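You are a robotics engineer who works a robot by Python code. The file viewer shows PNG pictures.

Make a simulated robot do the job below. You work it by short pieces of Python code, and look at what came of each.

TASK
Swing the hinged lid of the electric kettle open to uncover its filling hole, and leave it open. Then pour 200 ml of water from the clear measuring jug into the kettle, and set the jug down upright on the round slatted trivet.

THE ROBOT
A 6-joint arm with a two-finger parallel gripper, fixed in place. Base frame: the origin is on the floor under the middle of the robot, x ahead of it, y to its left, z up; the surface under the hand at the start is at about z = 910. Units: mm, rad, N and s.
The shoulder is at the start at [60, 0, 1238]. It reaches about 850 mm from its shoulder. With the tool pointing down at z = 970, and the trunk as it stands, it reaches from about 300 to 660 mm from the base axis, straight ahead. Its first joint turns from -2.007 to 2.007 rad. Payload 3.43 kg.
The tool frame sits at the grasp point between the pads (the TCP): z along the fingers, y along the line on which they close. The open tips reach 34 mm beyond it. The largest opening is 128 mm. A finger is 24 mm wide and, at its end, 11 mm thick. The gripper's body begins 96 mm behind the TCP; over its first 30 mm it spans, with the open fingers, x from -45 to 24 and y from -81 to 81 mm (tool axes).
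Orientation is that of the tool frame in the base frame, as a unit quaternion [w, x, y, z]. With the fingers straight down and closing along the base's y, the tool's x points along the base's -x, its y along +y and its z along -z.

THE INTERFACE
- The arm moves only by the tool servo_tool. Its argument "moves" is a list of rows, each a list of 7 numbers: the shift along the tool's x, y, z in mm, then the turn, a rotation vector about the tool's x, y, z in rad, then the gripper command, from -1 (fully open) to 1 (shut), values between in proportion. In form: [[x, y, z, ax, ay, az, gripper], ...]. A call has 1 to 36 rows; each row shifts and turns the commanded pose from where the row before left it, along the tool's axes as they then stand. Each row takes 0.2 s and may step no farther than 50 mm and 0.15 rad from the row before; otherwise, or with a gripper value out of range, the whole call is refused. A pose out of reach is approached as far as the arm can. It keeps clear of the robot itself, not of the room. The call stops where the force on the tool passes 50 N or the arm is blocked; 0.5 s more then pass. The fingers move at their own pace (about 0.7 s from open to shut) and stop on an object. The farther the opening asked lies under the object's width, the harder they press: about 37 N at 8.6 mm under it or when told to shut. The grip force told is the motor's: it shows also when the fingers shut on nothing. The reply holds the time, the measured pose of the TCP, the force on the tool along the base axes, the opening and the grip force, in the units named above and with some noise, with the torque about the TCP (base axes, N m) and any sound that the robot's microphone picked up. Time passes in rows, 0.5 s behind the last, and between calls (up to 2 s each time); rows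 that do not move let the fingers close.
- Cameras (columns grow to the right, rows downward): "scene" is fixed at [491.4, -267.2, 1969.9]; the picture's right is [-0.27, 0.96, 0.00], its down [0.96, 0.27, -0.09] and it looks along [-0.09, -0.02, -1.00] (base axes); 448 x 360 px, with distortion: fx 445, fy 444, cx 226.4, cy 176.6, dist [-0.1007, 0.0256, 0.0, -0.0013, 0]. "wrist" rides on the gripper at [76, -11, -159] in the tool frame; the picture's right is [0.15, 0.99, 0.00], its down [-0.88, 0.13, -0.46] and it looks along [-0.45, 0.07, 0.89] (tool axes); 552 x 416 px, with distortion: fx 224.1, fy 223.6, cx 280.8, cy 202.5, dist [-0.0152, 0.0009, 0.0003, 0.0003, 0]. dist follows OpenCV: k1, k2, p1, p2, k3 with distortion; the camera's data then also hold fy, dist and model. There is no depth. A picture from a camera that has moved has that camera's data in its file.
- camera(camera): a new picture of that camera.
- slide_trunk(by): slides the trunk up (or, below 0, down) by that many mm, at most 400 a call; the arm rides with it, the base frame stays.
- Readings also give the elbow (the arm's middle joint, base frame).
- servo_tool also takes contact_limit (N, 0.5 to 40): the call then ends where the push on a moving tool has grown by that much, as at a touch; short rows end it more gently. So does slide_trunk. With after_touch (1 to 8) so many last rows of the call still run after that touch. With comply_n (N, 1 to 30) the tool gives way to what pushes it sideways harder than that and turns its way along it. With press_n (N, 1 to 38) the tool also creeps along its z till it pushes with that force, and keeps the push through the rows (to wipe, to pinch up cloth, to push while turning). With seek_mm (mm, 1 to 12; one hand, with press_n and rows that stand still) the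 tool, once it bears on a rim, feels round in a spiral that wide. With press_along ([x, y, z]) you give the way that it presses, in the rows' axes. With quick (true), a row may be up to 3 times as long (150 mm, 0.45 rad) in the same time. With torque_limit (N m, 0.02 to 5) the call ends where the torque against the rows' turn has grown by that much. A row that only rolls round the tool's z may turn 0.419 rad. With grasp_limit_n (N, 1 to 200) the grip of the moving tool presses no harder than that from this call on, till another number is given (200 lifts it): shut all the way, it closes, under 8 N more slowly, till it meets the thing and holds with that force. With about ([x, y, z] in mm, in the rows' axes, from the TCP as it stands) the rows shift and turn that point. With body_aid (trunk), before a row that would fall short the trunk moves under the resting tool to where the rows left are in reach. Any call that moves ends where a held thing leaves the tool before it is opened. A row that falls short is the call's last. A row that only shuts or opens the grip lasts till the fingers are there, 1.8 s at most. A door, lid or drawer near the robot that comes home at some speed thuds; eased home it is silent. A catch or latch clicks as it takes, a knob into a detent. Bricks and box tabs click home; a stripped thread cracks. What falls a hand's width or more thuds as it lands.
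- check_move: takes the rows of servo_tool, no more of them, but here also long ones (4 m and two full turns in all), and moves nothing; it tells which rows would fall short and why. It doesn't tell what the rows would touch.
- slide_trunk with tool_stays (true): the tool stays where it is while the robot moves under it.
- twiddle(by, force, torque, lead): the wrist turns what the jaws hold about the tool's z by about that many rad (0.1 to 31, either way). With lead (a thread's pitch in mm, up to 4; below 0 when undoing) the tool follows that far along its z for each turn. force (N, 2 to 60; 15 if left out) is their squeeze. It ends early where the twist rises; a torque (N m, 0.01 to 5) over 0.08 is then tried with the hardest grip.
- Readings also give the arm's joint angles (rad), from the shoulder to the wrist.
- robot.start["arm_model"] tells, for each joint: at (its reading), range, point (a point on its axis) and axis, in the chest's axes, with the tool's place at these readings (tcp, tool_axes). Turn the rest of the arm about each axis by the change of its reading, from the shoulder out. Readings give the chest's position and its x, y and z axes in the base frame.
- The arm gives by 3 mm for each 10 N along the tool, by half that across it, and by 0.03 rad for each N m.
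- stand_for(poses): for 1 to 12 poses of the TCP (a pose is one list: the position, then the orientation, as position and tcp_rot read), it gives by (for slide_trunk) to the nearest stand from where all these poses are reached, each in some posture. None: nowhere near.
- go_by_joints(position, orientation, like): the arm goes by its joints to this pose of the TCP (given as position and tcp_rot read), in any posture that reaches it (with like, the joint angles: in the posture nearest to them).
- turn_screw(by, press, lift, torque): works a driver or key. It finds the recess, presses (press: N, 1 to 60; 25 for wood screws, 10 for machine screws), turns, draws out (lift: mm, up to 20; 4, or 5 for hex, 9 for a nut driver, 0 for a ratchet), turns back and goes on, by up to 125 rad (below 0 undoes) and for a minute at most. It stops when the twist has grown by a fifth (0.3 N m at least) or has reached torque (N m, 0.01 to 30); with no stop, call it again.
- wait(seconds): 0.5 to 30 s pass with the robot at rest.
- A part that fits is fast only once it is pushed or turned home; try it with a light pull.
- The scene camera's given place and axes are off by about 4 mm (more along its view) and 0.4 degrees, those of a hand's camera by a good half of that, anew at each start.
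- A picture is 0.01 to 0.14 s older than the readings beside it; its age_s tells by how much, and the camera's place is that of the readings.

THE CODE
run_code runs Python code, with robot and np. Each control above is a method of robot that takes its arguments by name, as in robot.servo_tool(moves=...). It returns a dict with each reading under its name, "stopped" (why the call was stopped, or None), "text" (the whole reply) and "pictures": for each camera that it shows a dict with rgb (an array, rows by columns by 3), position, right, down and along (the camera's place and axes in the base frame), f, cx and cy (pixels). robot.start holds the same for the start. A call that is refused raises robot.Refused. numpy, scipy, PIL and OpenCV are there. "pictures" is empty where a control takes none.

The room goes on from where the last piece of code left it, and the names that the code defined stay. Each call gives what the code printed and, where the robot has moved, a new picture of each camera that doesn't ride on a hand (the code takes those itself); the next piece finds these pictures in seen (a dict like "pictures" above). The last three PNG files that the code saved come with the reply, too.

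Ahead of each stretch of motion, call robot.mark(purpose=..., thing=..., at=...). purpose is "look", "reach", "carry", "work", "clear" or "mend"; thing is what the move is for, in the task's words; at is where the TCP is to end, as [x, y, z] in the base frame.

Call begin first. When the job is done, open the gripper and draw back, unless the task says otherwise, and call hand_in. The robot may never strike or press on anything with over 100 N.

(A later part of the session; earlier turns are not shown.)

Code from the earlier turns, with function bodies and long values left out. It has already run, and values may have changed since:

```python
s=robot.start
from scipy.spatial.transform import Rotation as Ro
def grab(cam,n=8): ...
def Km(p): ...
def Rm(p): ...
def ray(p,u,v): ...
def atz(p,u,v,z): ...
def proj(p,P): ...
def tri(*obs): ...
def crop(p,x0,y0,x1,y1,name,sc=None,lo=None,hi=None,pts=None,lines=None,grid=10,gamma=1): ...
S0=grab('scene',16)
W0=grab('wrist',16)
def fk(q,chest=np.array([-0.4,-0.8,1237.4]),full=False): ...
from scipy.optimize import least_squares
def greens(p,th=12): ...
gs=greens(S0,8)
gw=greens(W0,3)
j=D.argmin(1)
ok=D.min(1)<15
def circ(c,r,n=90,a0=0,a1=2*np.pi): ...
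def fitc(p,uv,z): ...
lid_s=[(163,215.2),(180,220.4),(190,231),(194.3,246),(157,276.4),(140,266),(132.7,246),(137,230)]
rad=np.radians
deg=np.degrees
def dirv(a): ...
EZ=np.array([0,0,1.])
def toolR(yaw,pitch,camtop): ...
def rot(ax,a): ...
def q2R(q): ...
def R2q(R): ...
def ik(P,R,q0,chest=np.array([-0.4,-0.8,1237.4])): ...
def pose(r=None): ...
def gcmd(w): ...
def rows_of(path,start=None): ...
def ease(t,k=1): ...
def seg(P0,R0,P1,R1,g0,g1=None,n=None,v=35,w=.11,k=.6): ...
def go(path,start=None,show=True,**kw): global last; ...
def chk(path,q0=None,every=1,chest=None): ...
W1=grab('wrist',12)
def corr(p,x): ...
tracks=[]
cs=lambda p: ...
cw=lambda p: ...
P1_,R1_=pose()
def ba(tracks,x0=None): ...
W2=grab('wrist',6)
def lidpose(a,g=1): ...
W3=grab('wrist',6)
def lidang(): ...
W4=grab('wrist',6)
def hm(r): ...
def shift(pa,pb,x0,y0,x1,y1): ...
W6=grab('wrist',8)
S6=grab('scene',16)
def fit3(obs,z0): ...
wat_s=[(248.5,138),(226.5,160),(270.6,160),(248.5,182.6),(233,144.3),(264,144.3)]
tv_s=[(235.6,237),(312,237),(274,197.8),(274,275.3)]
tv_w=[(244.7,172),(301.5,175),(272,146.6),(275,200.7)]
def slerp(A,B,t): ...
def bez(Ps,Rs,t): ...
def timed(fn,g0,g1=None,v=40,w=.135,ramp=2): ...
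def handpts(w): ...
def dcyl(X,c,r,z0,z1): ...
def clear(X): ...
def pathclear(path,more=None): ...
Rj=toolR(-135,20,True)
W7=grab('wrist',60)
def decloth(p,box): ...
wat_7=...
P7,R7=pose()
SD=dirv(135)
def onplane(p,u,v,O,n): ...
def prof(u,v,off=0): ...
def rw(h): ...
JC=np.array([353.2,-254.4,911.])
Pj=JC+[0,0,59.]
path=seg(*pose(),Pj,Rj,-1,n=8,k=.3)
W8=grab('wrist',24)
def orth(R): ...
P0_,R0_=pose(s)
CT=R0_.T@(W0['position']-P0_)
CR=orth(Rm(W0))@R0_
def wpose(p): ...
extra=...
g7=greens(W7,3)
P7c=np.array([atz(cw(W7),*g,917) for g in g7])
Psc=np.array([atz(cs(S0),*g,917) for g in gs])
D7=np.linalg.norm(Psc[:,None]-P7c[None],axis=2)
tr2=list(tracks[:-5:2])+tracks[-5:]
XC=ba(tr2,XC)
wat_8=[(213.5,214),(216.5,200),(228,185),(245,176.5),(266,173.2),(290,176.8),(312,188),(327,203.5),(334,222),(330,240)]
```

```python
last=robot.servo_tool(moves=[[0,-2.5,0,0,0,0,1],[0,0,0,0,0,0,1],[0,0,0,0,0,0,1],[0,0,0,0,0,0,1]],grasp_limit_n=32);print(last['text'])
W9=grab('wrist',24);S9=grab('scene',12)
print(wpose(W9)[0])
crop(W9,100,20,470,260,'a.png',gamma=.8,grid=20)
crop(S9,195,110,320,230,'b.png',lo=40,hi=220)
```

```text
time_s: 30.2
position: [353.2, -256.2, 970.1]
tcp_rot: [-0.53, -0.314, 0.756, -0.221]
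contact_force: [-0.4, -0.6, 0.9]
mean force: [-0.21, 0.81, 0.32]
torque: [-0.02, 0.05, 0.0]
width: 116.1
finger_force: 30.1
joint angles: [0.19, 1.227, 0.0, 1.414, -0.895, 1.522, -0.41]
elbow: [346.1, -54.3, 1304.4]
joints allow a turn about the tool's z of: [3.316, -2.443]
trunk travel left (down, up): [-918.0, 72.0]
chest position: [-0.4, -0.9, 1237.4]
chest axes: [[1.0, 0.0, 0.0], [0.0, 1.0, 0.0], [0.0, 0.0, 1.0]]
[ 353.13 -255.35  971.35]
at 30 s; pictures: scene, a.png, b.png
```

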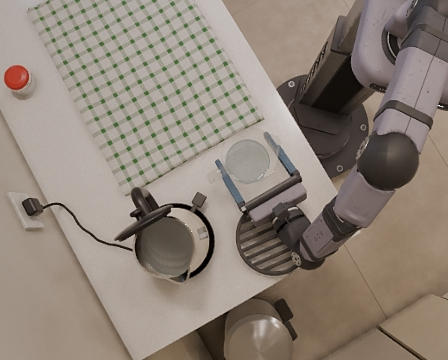

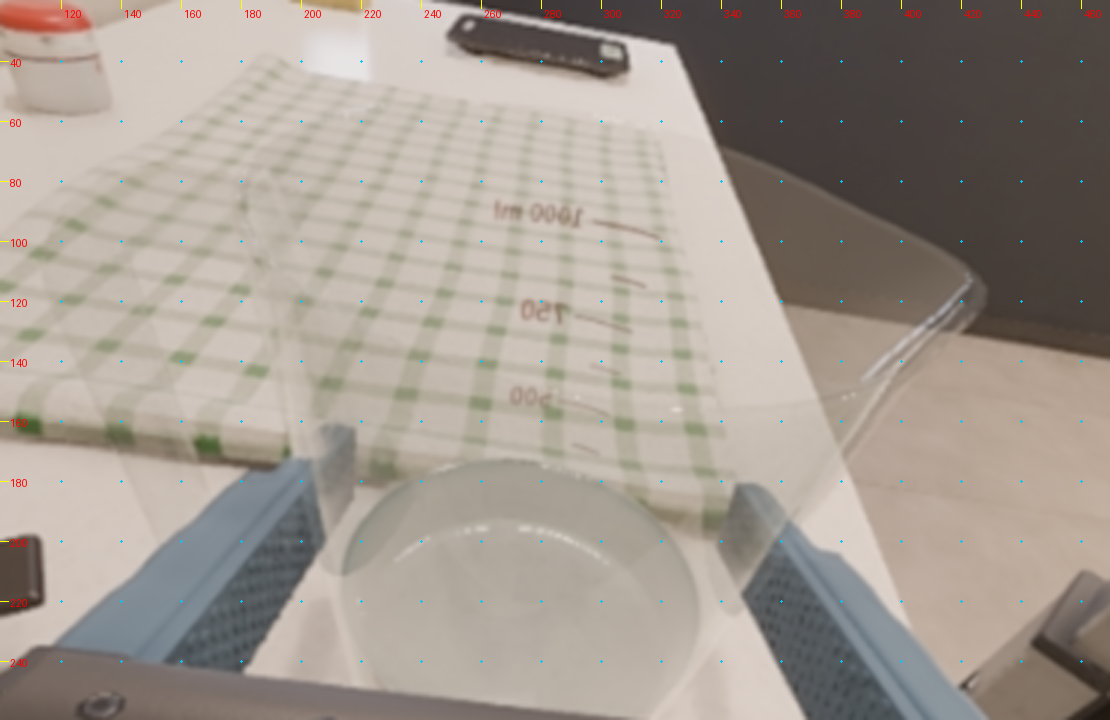

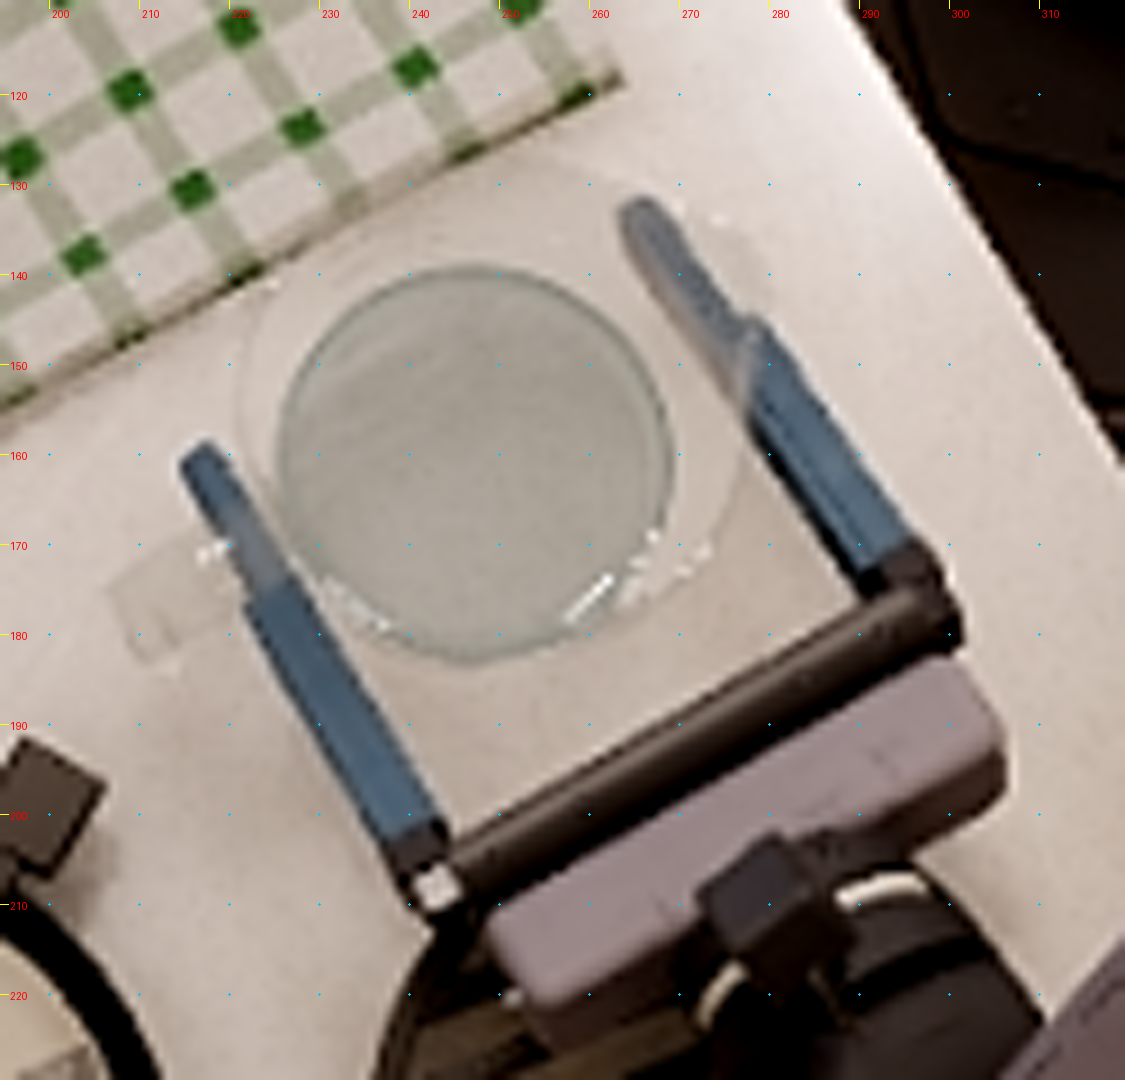

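```python
crop(W8,255,80,335,200,'a.png',lo=90,hi=220)
crop(W7,265,95,315,170,'b.png',lo=120,hi=220)
crop(W9,200,160,345,260,'c.png',lo=140,hi=215)
```

```text
at 30 s; pictures: a.png, b.png, c.png
```

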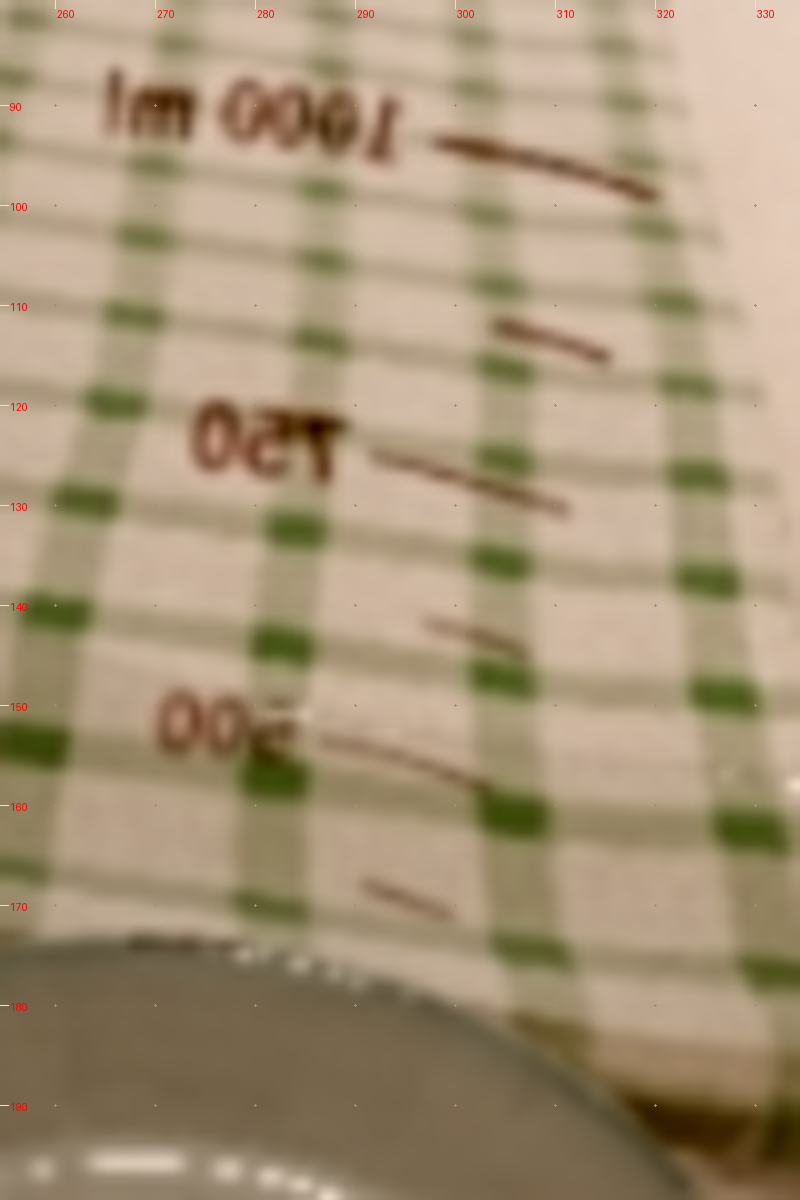

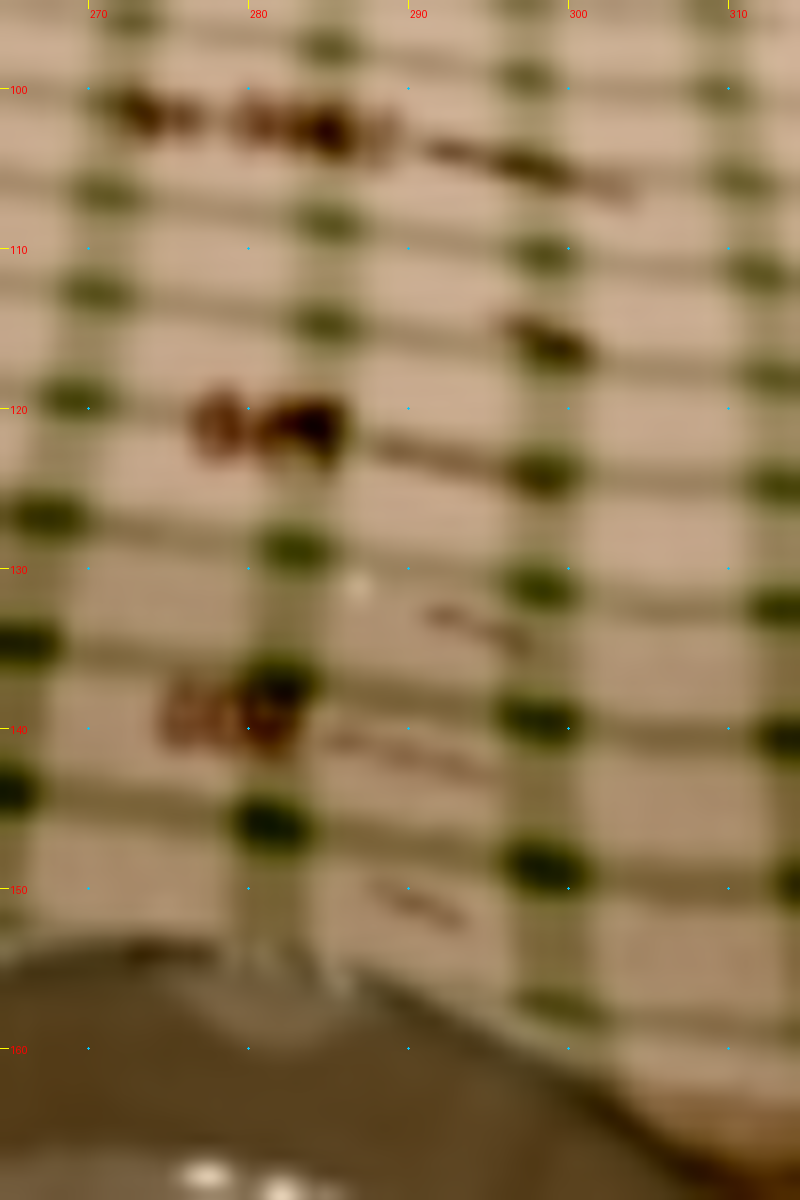

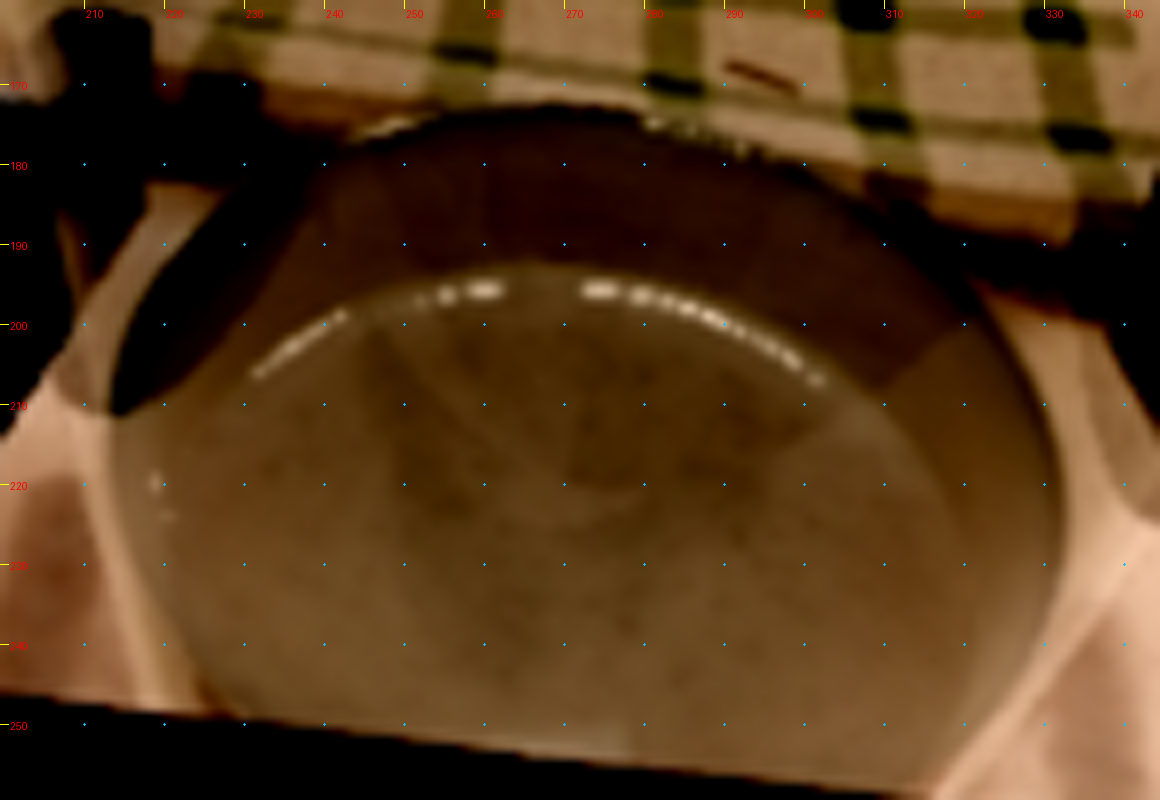

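```python
JC=np.array([352.6,-256.3,911.])
m8={1000:(320.5,99.2),875:(315.5,115.5),750:(311.5,130.6),625:(307.5,145),500:(303.3,158.4),375:(299.7,171.2)}
m7={1000:(304,106.8),875:(301.5,116.8),625:(297.3,134.7),500:(295.3,143.2),375:(293.5,152.2)}
for k in m7: X,e=tri((cw(W8),*m8[k]),(cw(W7),*m7[k]));X=X-JC;print(k,X,np.hypot(*X[:2]).round(1),e)
def ro(h): return 48.3+11.2*h/141
def onwall(p,uv,rf,t0=150):
    d=ray(p,*uv);ts=np.linspace(t0,t0+200,4000);X=p['position']+ts[:,None]*d-JC
    return X[np.abs(np.hypot(X[:,0],X[:,1])-rf(X[:,2])).argmin()]
hm8={k:onwall(cw(W8),uv,ro,170)[2] for k,uv in m8.items()};print(hm8)
def vol(h,x): 
    r0,k,h0=x;ra=r0+k*h0;rb=r0+k*h;return np.pi*(h-h0)*(ra*ra+ra*rb+rb*rb)/3e3
r=least_squares(lambda x:[(vol(h,x)-k)/3 for k,h in hm8.items()]+[(x[0]+x[1]*41-50.2)/.5,(x[1]-.08)/.01],[47,.08,2]);print(r.x,r.fun);VX=r.x
for uv in[(266,173.2),(290,176.6),(300,180.2)]:
    h=onwall(cw(W8),uv,lambda h:ro(h)-1.3,170)[2];print(h,vol(h,VX))
wat_9=[(213.2,212),(217,196),(226,184.5),(246,175.3),(268,172.3),(290,176.5),(302,181.5),(324,199.5),(332.5,222),(329.5,240),(320,255)]
print('now',fitc(cw(W9),wat_9,952.5),wpose(W9)[0])
print('lip',tri((cs(S0),280.3,137.5),(cw(W7),355,116.5),(cw(W8),430.5,119)))
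def keep(th,x=VX,H=141,rl=70,spout=True):
    hs=np.arange(x[2]+.25,H,.5);r=x[0]+x[1]*hs;t=rad(th)
    c=np.clip((rl-(H-hs)/np.tan(t))/r,-1,1)
    return (r*r*(np.arccos(c)-c*np.sqrt(1-c*c))).sum()*.5/1e3
for th in range(50,80,2): print(th,round(keep(th)),round(keep(th,rl=58)))
```

```text
1000 [-42.42 -14.44 123.78] 44.8 [array([-0.2, -0.5]), array([0.1, 0.3])]
875 [-34.87  -9.28 115.08] 36.1 [array([0. , 0.3]), array([-0. , -0.2])]
625 [-44.1  -16.46  83.27] 47.1 [array([-0.5,  0.5]), array([ 0.3, -0.3])]
500 [-48.81 -20.46  65.28] 52.9 [array([-0.4,  0.2]), array([ 0.2, -0.1])]
375 [-55.11 -25.18  43.97] 60.6 [array([-0.3,  0.1]), array([ 0.2, -0. ])]
{1000: np.float64(118.51125213399382), 875: np.float64(105.67526412691848), 750: np.float64(92.7715461597902), 625: np.float64(79.23246366427009), 500: np.float64(65.22622794314441), 375: np.float64(50.72265456345917)}
[47.26  0.08  1.57] [ 0.5  -0.54 -0.24 -0.3  -0.03  0.61  0.79  0.13]
41.75838511787322 303.5151117727125
41.86873777084202 304.40480896147614
42.170386811988124 306.8384041556366
now (array([ 355.07, -258.46,   51.41]), np.float64(1.5191414576554223)) [ 353.13 -255.35  971.35]
lip (array([ 303.18, -204.2 , 1050.98]), [array([ 1.2, -0. ]), array([-0.6,  0.6]), array([-3.4, -2.4])])
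50 460 586
52 413 544
54 366 500
56 320 455
58 277 411
60 237 367
62 198 325
64 163 285
66 130 247
68 101 210
70 74 176
72 51 144
74 31 114
76 16 87
78 5 62
at 30 s; pictures: none, as the robot has not moved
```

```python
kc=np.array([577.7,-371.7,1123.]);TV=np.array([507.8,-153.9,924.])
Pgj=np.array([353.2,-255.8,970.5]);Rgj=slerp(pose()[1],wpose(W9)[1],.5)
JB=np.array([355,-258.3,911.])
def jugR(yaw,th): 
    d=dirv(yaw-90);return rot(dirv(yaw),th)@np.c_[d,np.cross(EZ,d),EZ]
RJ0=jugR(-135,0)
tJ=Rgj.T@(JB-Pgj);RtJ=Rgj.T@RJ0   # jug in tool frame
LIP=np.array([71.,0,141])
def tool_from_jug(B,RJ): R=RJ@RtJ.T;return B-R@tJ,R
def tool_from_lip(L,yaw,th): RJ=jugR(yaw,th);return tool_from_jug(L-RJ@LIP,RJ)
def jug_of(P,R): return P+R@tJ,R@RtJ
jp=np.r_[np.concatenate([circ([0,0,h],ro(h),24) for h in np.linspace(0,141,8)]),[[48+24*h/141,0,h] for h in np.linspace(0,141,15)],[[-101,y,h] for y in(-11,11) for h in(30,70,110,135)]]
jpt=jp@RtJ.T+tJ
YAW=-60
def pourpose(th):
    z=np.interp(th,[50,60,75],[1172,1163,1154]);dd=np.interp(th,[50,56,75],[26,20,20])
    return tool_from_lip(np.r_[(kc+dd*dirv(YAW+90))[:2],z],YAW,th)
from scipy.interpolate import PchipInterpolator as PC, CubicSpline
def jstate(th): P,R=pourpose(th);return [*P,YAW,th]
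keys=np.array([[*Pgj,-135,0],[354,-254,1000,-135,0],[375,-225,1055,-128,0],[460,-170,1095,-106,0],[575,-170,1112,-82,0],[665,-225,1122,-66,12],[686,-285,1135,-60,32],jstate(50)])
print(keys[-1])
u=np.r_[0,np.cumsum(np.linalg.norm(np.diff(keys*[1,1,1,2,2],axis=0),axis=1))];sp=PC(u/u[-1],keys)
def carry(t): k=sp(t);return k[:3],jugR(k[3],k[4])@RtJ.T
path=timed(carry,1,v=24,w=.085,ramp=3);print(len(path))
q=chk(path,every=4);pathclear(path[2:],jpt)
pp=[(*pourpose(t),1) for t in range(50,80,4)];chk(pp,q)
for x in pp: pathclear([x],jpt)
print(robot.check_move(moves=rows_of(path))['text'])
```

```text
[ 691.87 -305.21 1171.67  -60.     50.  ]
30
0 [ 353. -256.  976.] [ 0.19  1.21  0.    1.43 -0.89  1.53 -0.41] 0.0 0.48
4 [ 368. -233. 1045.] [ 0.11  1.    0.    1.56 -0.9   1.56 -0.47] 0.0 0.44
8 [ 431. -179. 1087.] [-0.09  0.9   0.    1.6  -0.98  1.56 -0.56] 0.0 0.45
12 [ 515. -170. 1105.] [-0.14  0.88  0.    1.55 -1.19  1.43 -0.7 ] 0.0 0.57
16 [ 607. -178. 1115.] [-0.1   0.9   0.    1.47 -1.42  1.22 -0.79] 0.0 0.79
20 [ 671. -236. 1124.] [ 0.07  0.89  0.    1.48 -1.77  0.91 -0.54] 0.0 1.09
24 [ 687. -287. 1136.] [ 0.22  0.86  0.    1.54 -2.16  0.74 -0.02] 0.0 0.7
28 [ 692. -305. 1169.] [ 0.28  0.81  0.    1.56 -2.35  0.71  0.35] 0.0 0.51
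29 [ 692. -305. 1172.] [ 0.28  0.81  0.    1.56 -2.36  0.71  0.37] 0.0 0.5
{'kettle': (-11, 22), 'lid': (66, 27), 'khandle': (96, 27), 'switch': (21, 0), 'jug': (-56, 3), 'triv': (49, 0), 'table': (34, 0)}
0 [ 692. -305. 1172.] [ 0.28  0.81  0.    1.56 -2.36  0.71  0.37] 0.0 0.5
1 [ 688. -307. 1175.] [ 0.3   0.79  0.    1.59 -2.42  0.72  0.49] 0.0 0.44
2 [ 686. -309. 1179.] [ 0.31  0.79  0.    1.61 -2.48  0.74  0.6 ] 0.0 0.39
3 [ 685. -309. 1184.] [ 0.31  0.78  0.    1.62 -2.52  0.76  0.7 ] 0.0 0.34
4 [ 683. -310. 1188.] [ 0.32  0.77  0.    1.64 -2.56  0.78  0.8 ] 0.0 0.31
5 [ 681. -311. 1193.] [ 0.33  0.77  0.    1.65 -2.59  0.81  0.89] 0.0 0.27
6 [ 679. -313. 1197.] [ 0.33  0.76  0.    1.67 -2.63  0.83  0.98] 0.0 0.23
7 [ 676. -314. 1204.] [ 0.34  0.76  0.    1.68 -2.66  0.86  1.07] 0.0 0.21
{'kettle': (3, 0), 'lid': (66, 0), 'khandle': (96, 0), 'switch': (200, 0), 'jug': (139, 0), 'triv': (181, 0), 'table': (187, 0)}
{'kettle': (3, 0), 'lid': (63, 0), 'khandle': (90, 0), 'switch': (199, 0), 'jug': (135, 0), 'triv': (181, 0), 'table': (192, 0)}
{'kettle': (3, 0), 'lid': (61, 0), 'khandle': (87, 0), 'switch': (198, 0), 'jug': (129, 0), 'triv': (183, 0), 'table': (193, 0)}
{'kettle': (5, 0), 'lid': (61, 0), 'khandle': (85, 0), 'switch': (197, 0), 'jug': (126, 0), 'triv': (185, 0), 'table': (195, 0)}
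{'kettle': (6, 0), 'lid': (59, 0), 'khandle': (84, 0), 'switch': (197, 0), 'jug': (123, 0), 'triv': (188, 0), 'table': (198, 0)}
{'kettle': (8, 0), 'lid': (58, 0), 'khandle': (83, 0), 'switch': (197, 0), 'jug': (120, 0), 'triv': (191, 0), 'table': (201, 0)}
{'kettle': (10, 0), 'lid': (55, 0), 'khandle': (82, 0), 'switch': (196, 0), 'jug': (117, 0), 'triv': (194, 0), 'table': (205, 0)}
{'kettle': (13, 0), 'lid': (52, 0), 'khandle': (82, 0), 'switch': (197, 0), 'jug': (116, 0), 'triv': (198, 0), 'table': (210, 0)}
every row is in reach
at 30 s; pictures: scene
```

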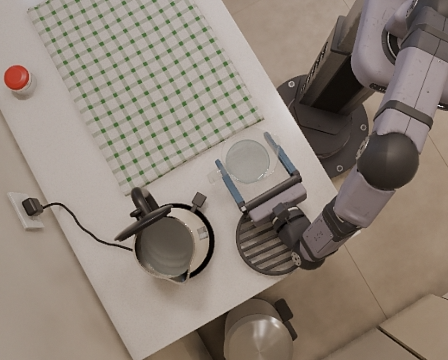

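```python
ALL=np.r_[handpts(116),jpt]
# kettle surface as points, with its spout
ks=[]
for z in np.linspace(925,1123,34):
    r0=np.interp(z,[925,1100,1123],[85,62,59])
    for a in np.arange(-180,180,4.):
        r=r0+23*np.exp(-(a/20)**2)*np.clip((z-1060)/55,0,1);ks.append([*(kc+r*dirv(45+a))[:2],z])
from scipy.spatial import cKDTree
KT=cKDTree(ks)
def kclear(P,R):
    d=KT.query(ALL@R.T+P)[0];return round(d.min()),ALL[d.argmin()].round()
for yaw in(-60,-70,-80):
  for dd in(22,28):
    print(yaw,dd,[kclear(*tool_from_lip(np.r_[(kc+dd*dirv(yaw+90))[:2],z],yaw,th)) for th,z in((50,1176),(58,1168),(68,1162))])
crop(S6,105,180,225,292,'a.png',gamma=.55,lines=[proj(cs(S6),np.array(ks)[-90:])])
```

```text
-60 22 [(4, array([-12.,  78., -26.])), (3, array([12., 77., -6.])), (6, array([ 12.,  78., -16.]))]
-60 28 [(3, array([12., 77., -6.])), (3, array([ 12.,  78., -16.])), (6, array([ 12.,  78., -26.]))]
-70 22 [(4, array([-12.,  79., -36.])), (3, array([ 12.,  78., -16.])), (7, array([ 12.,  78., -26.]))]
-70 28 [(4, array([ 12.,  78., -16.])), (4, array([ 12.,  78., -26.])), (7, array([ 12.,  79., -36.]))]
-80 22 [(5, array([ 12.,  78., -16.])), (5, array([ 12.,  78., -26.])), (7, array([ 12.,  79., -36.]))]
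-80 28 [(6, array([ 12.,  78., -26.])), (5, array([ 12.,  79., -36.])), (8, array([ 12.,  81., -56.]))]
at 30 s; pictures: a.png
```

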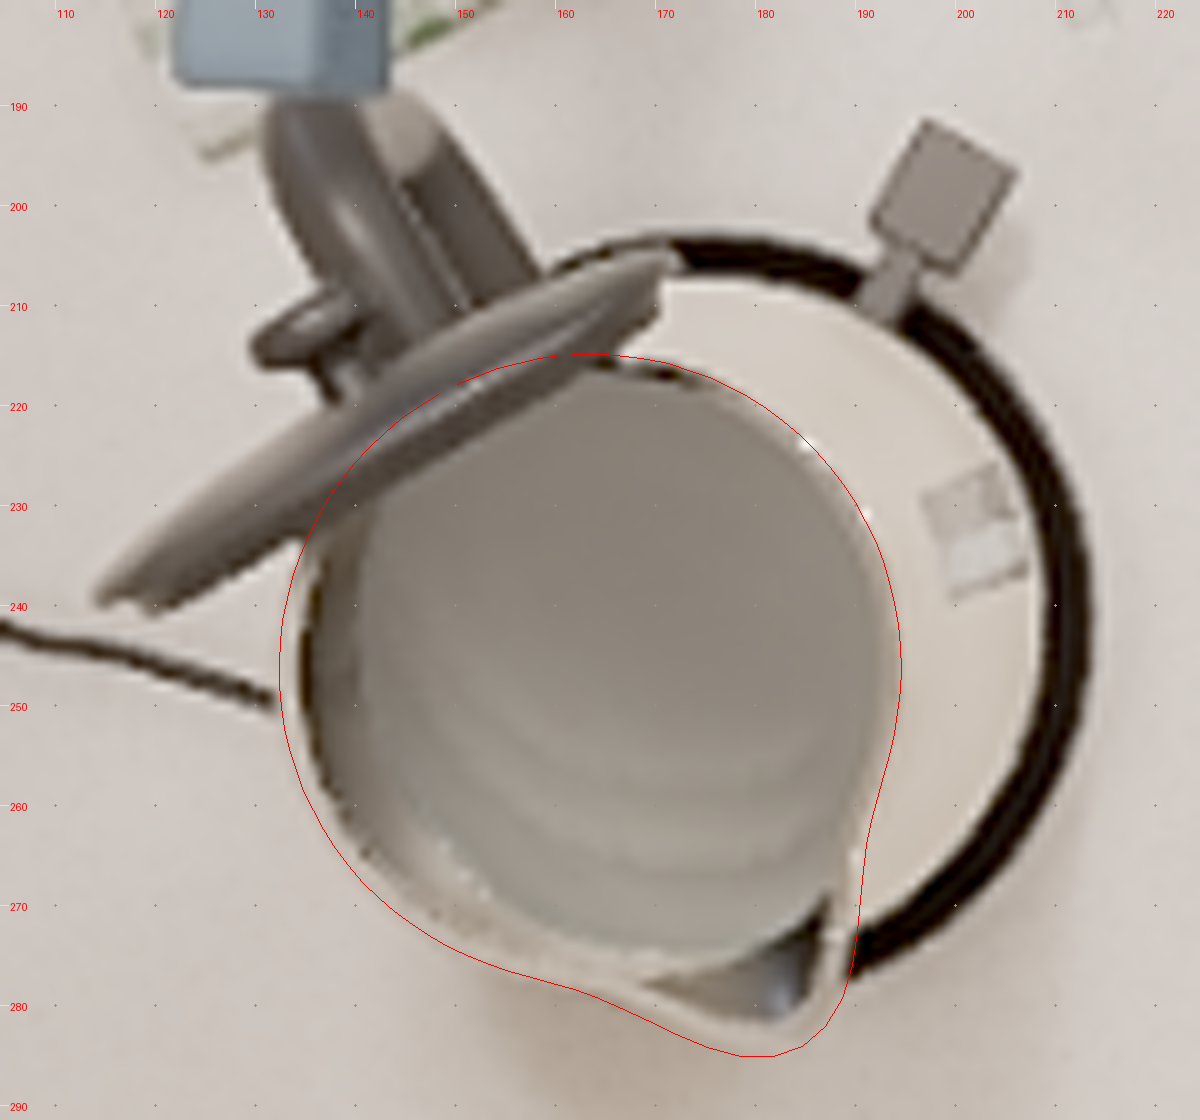

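```python
def pourpose(th):
    z=np.interp(th,[40,50,58,68,76],[1196,1185,1176,1166,1158]);dd=np.interp(th,[40,50,56,75],[36,25,21,21])
    return tool_from_lip(np.r_[(kc+dd*dirv(YAW+90))[:2],z],YAW,th)
keys=np.array([[*Pgj,-135,0],[354,-254,1005,-135,0],[375,-228,1070,-128,0],[460,-185,1125,-106,0],[570,-185,1160,-82,0],[655,-235,1180,-66,10],[685,-285,1186,-60,28],jstate(48)])
u=np.r_[0,np.cumsum(np.linalg.norm(np.diff(keys*[1,1,1,2,2],axis=0),axis=1))];sp=PC(u/u[-1],keys)
path=timed(carry,1,v=23,w=.075,ramp=3);print(len(path))
q=chk(path,every=4);pathclear(path,jpt);print([kclear(*x[:2])[0] for x in path]);print([kclear(*pourpose(t))[0] for t in range(48,78,2)])
print(robot.check_move(moves=rows_of(path))['text'])
```

```text
33
0 [ 353. -256.  976.] [ 0.19  1.21  0.    1.43 -0.89  1.53 -0.41] 0.0 0.48
4 [ 363. -241. 1046.] [ 0.14  1.01  0.    1.55 -0.9   1.57 -0.47] 0.0 0.44
8 [ 414. -200. 1103.] [-0.02  0.86  0.    1.62 -0.97  1.58 -0.57] 0.0 0.43
12 [ 483. -185. 1134.] [-0.1   0.8   0.    1.6  -1.13  1.5  -0.71] 0.0 0.51
16 [ 561. -185. 1158.] [-0.11  0.77  0.    1.55 -1.31  1.33 -0.85] 0.0 0.68
20 [ 638. -219. 1176.] [ 0.    0.76  0.    1.51 -1.55  1.04 -0.84] 0.0 0.97
24 [ 678. -270. 1185.] [ 0.16  0.75  0.    1.52 -1.85  0.75 -0.51] 0.0 1.01
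28 [ 690. -297. 1185.] [ 0.25  0.77  0.    1.53 -2.13  0.67 -0.03] 0.0 0.73
32 [ 693. -305. 1183.] [ 0.28  0.78  0.    1.55 -2.31  0.68  0.29] 0.0 0.56
{'kettle': (8, 30), 'lid': (65, 32), 'khandle': (105, 32), 'switch': (18, 1), 'jug': (-52, 5), 'triv': (41, 0), 'table': (5, 0)}
[69, 71, 73, 74, 74, 74, 73, 70, 71, 75, 81, 86, 84, 87, 81, 78, 76, 75, 66, 56, 47, 34, 23, 19, 16, 16, 15, 11, 8, 5, 4, 6, 6]
[6, 6, 7, 8, 8, 10, 10, 10, 10, 10, 10, 10, 10, 10, 10]
every row is in reach
at 30 s; pictures: scene
```

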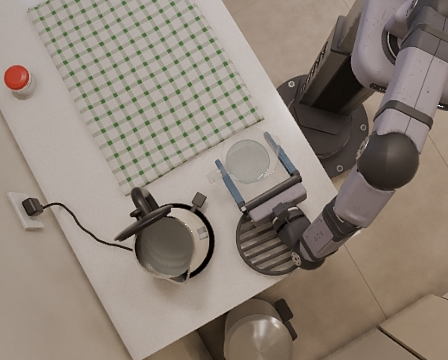

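```python
def pourpose(th):
    z=np.interp(th,[40,48,58,68,76],[1210,1195,1177,1166,1158]);dd=np.interp(th,[40,50,56,75],[38,26,21,21])
    return tool_from_lip(np.r_[(kc+dd*dirv(YAW+90))[:2],z],YAW,th)
def mk(keys):
    keys=np.array(keys,float);u=np.r_[0,np.cumsum(np.linalg.norm(np.diff(keys*[1,1,1,2,2],axis=0),axis=1))];sp=PC(u/u[-1],keys)
    def f(t): k=sp(t);return k[:3],jugR(k[3],k[4])@RtJ.T
    return f
UP=[670,-240,1190,-63,0]
path=timed(mk([[*Pgj,-135,0],[354,-254,1005,-135,0],[375,-228,1070,-128,0],[460,-190,1130,-106,0],[570,-195,1170,-82,0],UP]),1,v=25,w=.08,ramp=3)
print(len(path),[kclear(*x[:2])[0] for x in path]);chk(path,every=9)
robot.mark(purpose='carry',thing='clear measuring jug',at=UP[:3])
go(path,start=(Pgj,Rgj))
def weigh(n=4,t=1.):
    global last
    rs=[robot.wait(seconds=t) for i in range(n)];last=rs[-1]
    F=np.array([r['mean force'] for r in rs]);Pm=np.mean([r['position'] for r in rs],0)
    Rr=Ro.from_matrix([q2R(r['tcp_rot']) for r in rs]).mean().as_matrix()
    print('t',last['time_s'],'Fz',F[:,2],'mean',F.mean(0).round(3).tolist(),'P',Pm,'tilt',round(deg(np.arccos((Rr@RtJ)[2,2])),2),'w',last['width'])
    return F.mean(0)[2]
F_up=weigh(4,1.5)
WA=grab('wrist',16);SA=grab('scene',8)
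def jlines(p,Pt):
    B,RJ=jug_of(*Pt);return [proj(p,circ([0,0,h],r)@RJ.T+B) for h,r in((41.7,50.4),(141,59.5))],proj(p,B+RJ@LIP)
L,pt=jlines(cw(WA),wpose(WA));crop(WA,100,20,470,270,'a.png',gamma=.8,grid=20,lines=L,pts=pt)
```

```text
23 [69, 71, 73, 74, 74, 74, 71, 69, 70, 74, 80, 81, 81, 78, 73, 69, 67, 61, 51, 43, 37, 36, 35]
0 [ 353. -256.  976.] [ 0.19  1.21  0.    1.43 -0.89  1.53 -0.41] 0.0 0.48
9 [ 438. -193. 1119.] [-0.06  0.82  0.    1.61 -1.02  1.56 -0.63] 0.0 0.45
18 [ 619. -210. 1182.] [-0.03  0.76  0.    1.49 -1.45  1.14 -0.97] 0.0 0.87
22 [ 670. -240. 1190.] [ 0.06  0.79  0.    1.39 -1.56  0.94 -1.06] 0.0 1.06
time_s: 35.3
position: [671.4, -241.9, 1189.3]
tcp_rot: [0.297, 0.699, -0.429, 0.488]
contact_force: [0.3, -0.1, -4.0]
torque: [0.01, 0.01, -0.02]
width: 116.0
finger_force: 29.0
joint angles: [0.063, 0.794, 0.0, 1.388, -1.559, 0.939, -1.059]
elbow: [294.7, -10.8, 1418.4]
joints allow a turn about the tool's z of: [4.014, -1.92]
trunk travel left (down, up): [-918.0, 72.0]
chest position: [0.0, -1.0, 1237.4]
chest axes: [[1.0, 0.0, -0.0003], [0.0, 1.0, 0.0002], [0.0003, -0.0002, 1.0]]
t 41.3 Fz [-4.53 -4.46 -4.59 -4.47] mean [-0.06, 0.085, -4.512] P [ 671.4 -241.6 1189.1] tilt 0.25 w 116.0
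at 41 s; pictures: scene, a.png
```

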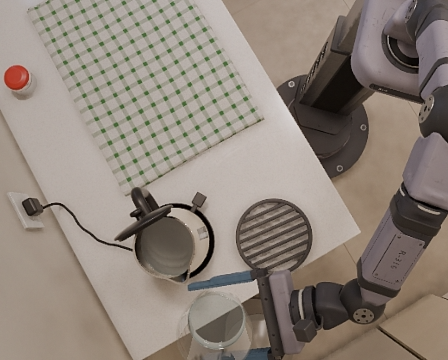

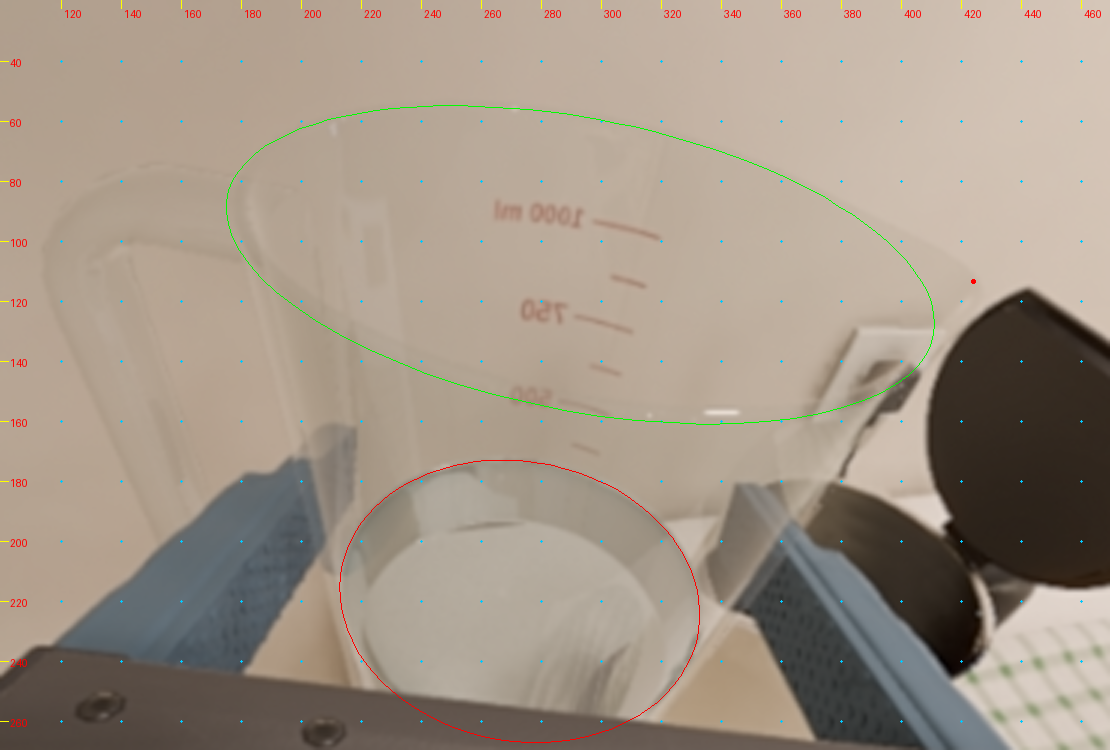

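```python
path=timed(mk([UP,[686,-278,1194,-60,16],[692,-298,1196,-60,32],jstate(46),jstate(53)]),1,v=15,w=.06,ramp=3)
print(len(path),[kclear(*x[:2])[0] for x in path]);chk(path,every=9)
robot.mark(purpose='work',thing='pour water from the measuring jug into the kettle',at=[float(x) for x in pourpose(68)[0]])
go(path)
F_53=weigh(2,1.5)
def look(n=10):
    W=grab('wrist',n);S=grab('scene',n)
    L,pt=jlines(cw(W),wpose(W));crop(W,160,20,552,300,'a.png',gamma=.8,grid=20,lines=[L[1]],pts=np.r_[pt,proj(cw(W),kc)])
    L,pt=jlines(cs(S),pose());crop(S,105,195,260,350,'b.png',gamma=.8,grid=20,pts=np.r_[pt,proj(cs(S),kc)])
    return W,S
WB,SB=look()
```

```text
19 [34, 33, 32, 31, 32, 32, 30, 29, 28, 26, 23, 20, 17, 14, 12, 11, 10, 9, 9]
0 [ 671. -243. 1190.] [ 0.07  0.78  0.    1.41 -1.58  0.93 -1.03] 0.0 1.08
9 [ 691. -295. 1196.] [ 0.23  0.75  0.    1.48 -1.96  0.67 -0.35] 0.0 0.91
18 [ 690. -307. 1191.] [ 0.29  0.76  0.    1.59 -2.39  0.7   0.43] 0.0 0.48
time_s: 46.0
position: [689.8, -306.6, 1190.1]
tcp_rot: [-0.06, 0.508, -0.584, 0.63]
contact_force: [0.6, -0.4, -5.4]
torque: [0.0, 0.03, 0.0]
width: 116.1
finger_force: 29.3
joint angles: [0.297, 0.759, 0.0, 1.585, -2.388, 0.695, 0.428]
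elbow: [280.7, -67.1, 1429.3]
joints allow a turn about the tool's z of: [2.443, -3.316]
trunk travel left (down, up): [-918.0, 72.0]
chest position: [1.4, -0.3, 1238.1]
chest axes: [[1.0, 0.0, -0.0005], [0.0, 1.0, 0.0002], [0.0005, -0.0002, 1.0]]
t 49.1 Fz [-4.77 -4.52] mean [-0.115, -0.015, -4.645] P [ 690.  -306.6 1190.2] tilt 52.81 w 116.1
at 49 s; pictures: scene, a.png, b.png
```

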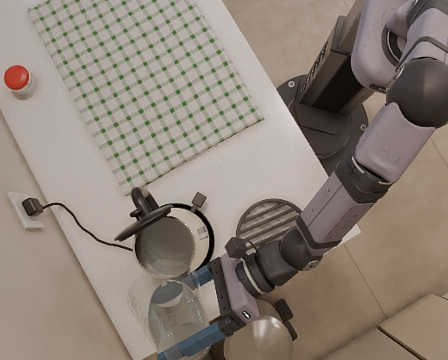

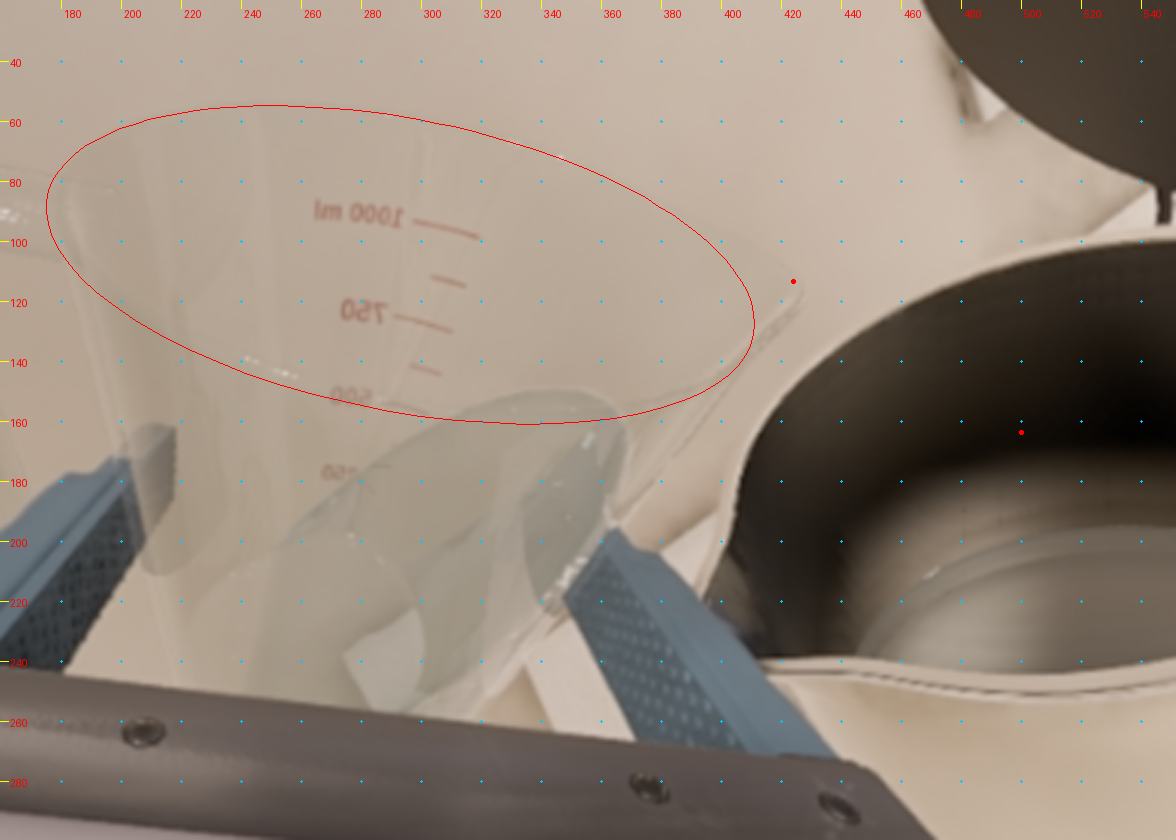

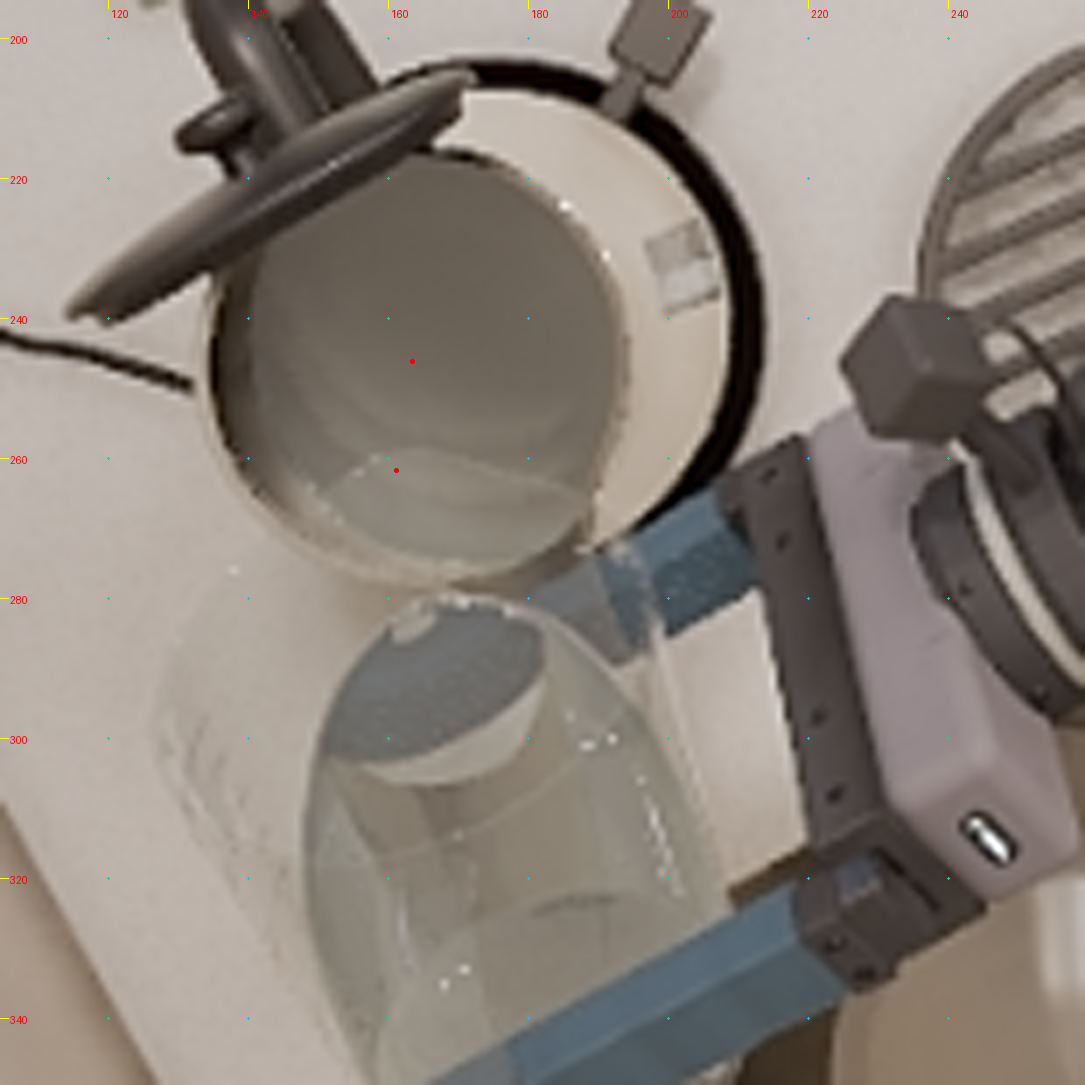

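```python
TH=53.
def tilt(to,step=.4,hold=0):
    global TH
    n=int(np.ceil(abs(to-TH)/step));ths=list(np.linspace(TH,to,n+1)[1:])+[to]*hold
    r=go([(*pourpose(t),1) for t in ths],start=pourpose(TH),show=False);TH=to
    print(r['stopped'],[l for l in r['text'].split('\n') if 'sound' in l or 'heard' in l or 'force' in l])
F_53b=weigh(1,4)
tilt(62,.45)
WC,SC=look(3)
F_62=weigh(3,1.)
```

```text
t 53.1 Fz [-4.7] mean [0.09, 0.11, -4.7] P [ 690.  -306.6 1190.2] tilt 52.81 w 116.1
None ['contact_force: [-1.1, 0.4, -3.7]', 'finger_force: 29.2']
t 61.6 Fz [-4.61 -4.2  -4.22] mean [-0.027, 0.017, -4.343] P [ 683.83 -309.7  1196.  ] tilt 61.62 w 116.0
at 62 s; pictures: scene, a.png, b.png
```

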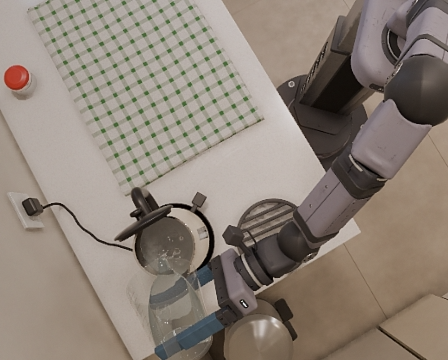

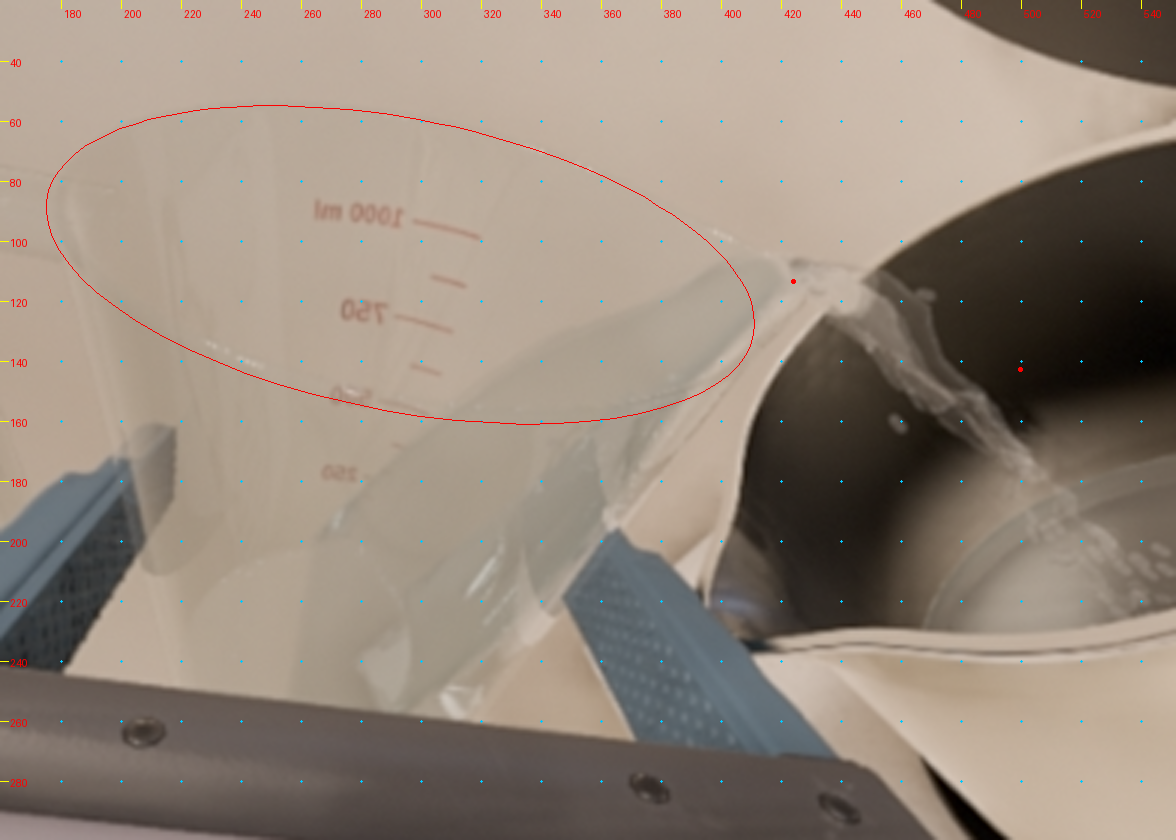

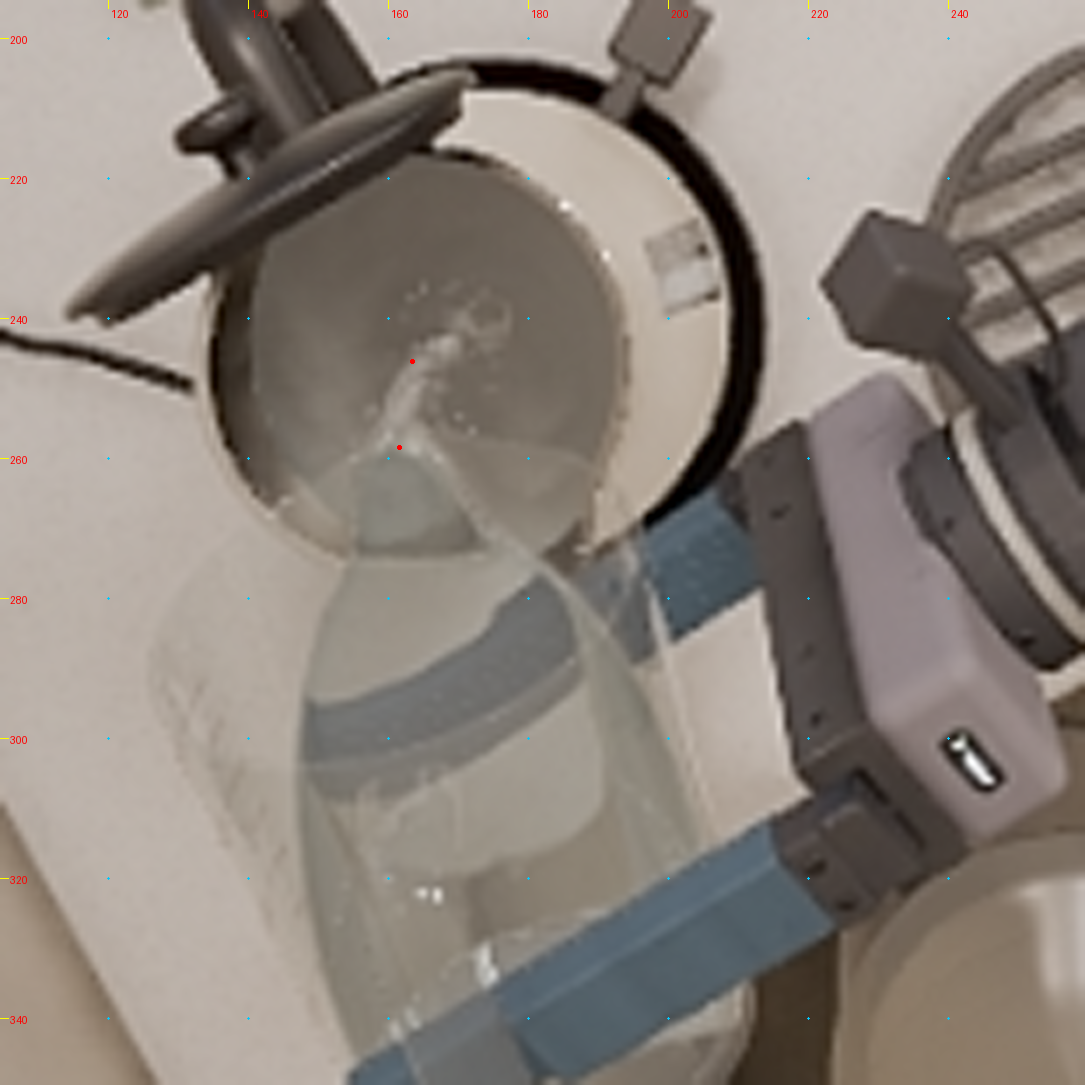

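```python
tilt(67,.4)
F_67=weigh(5,1.)
WD,SD=look(6)
```

```text
None ['contact_force: [0.1, -0.1, -3.9]', 'finger_force: 29.6']
t 72.0 Fz [-3.39 -3.75 -3.38 -3.2  -3.17] mean [-0.09, 0.048, -3.378] P [ 683.18 -310.66 1199.8 ] tilt 66.81 w 116.0
at 73 s; pictures: scene, a.png, b.png
```

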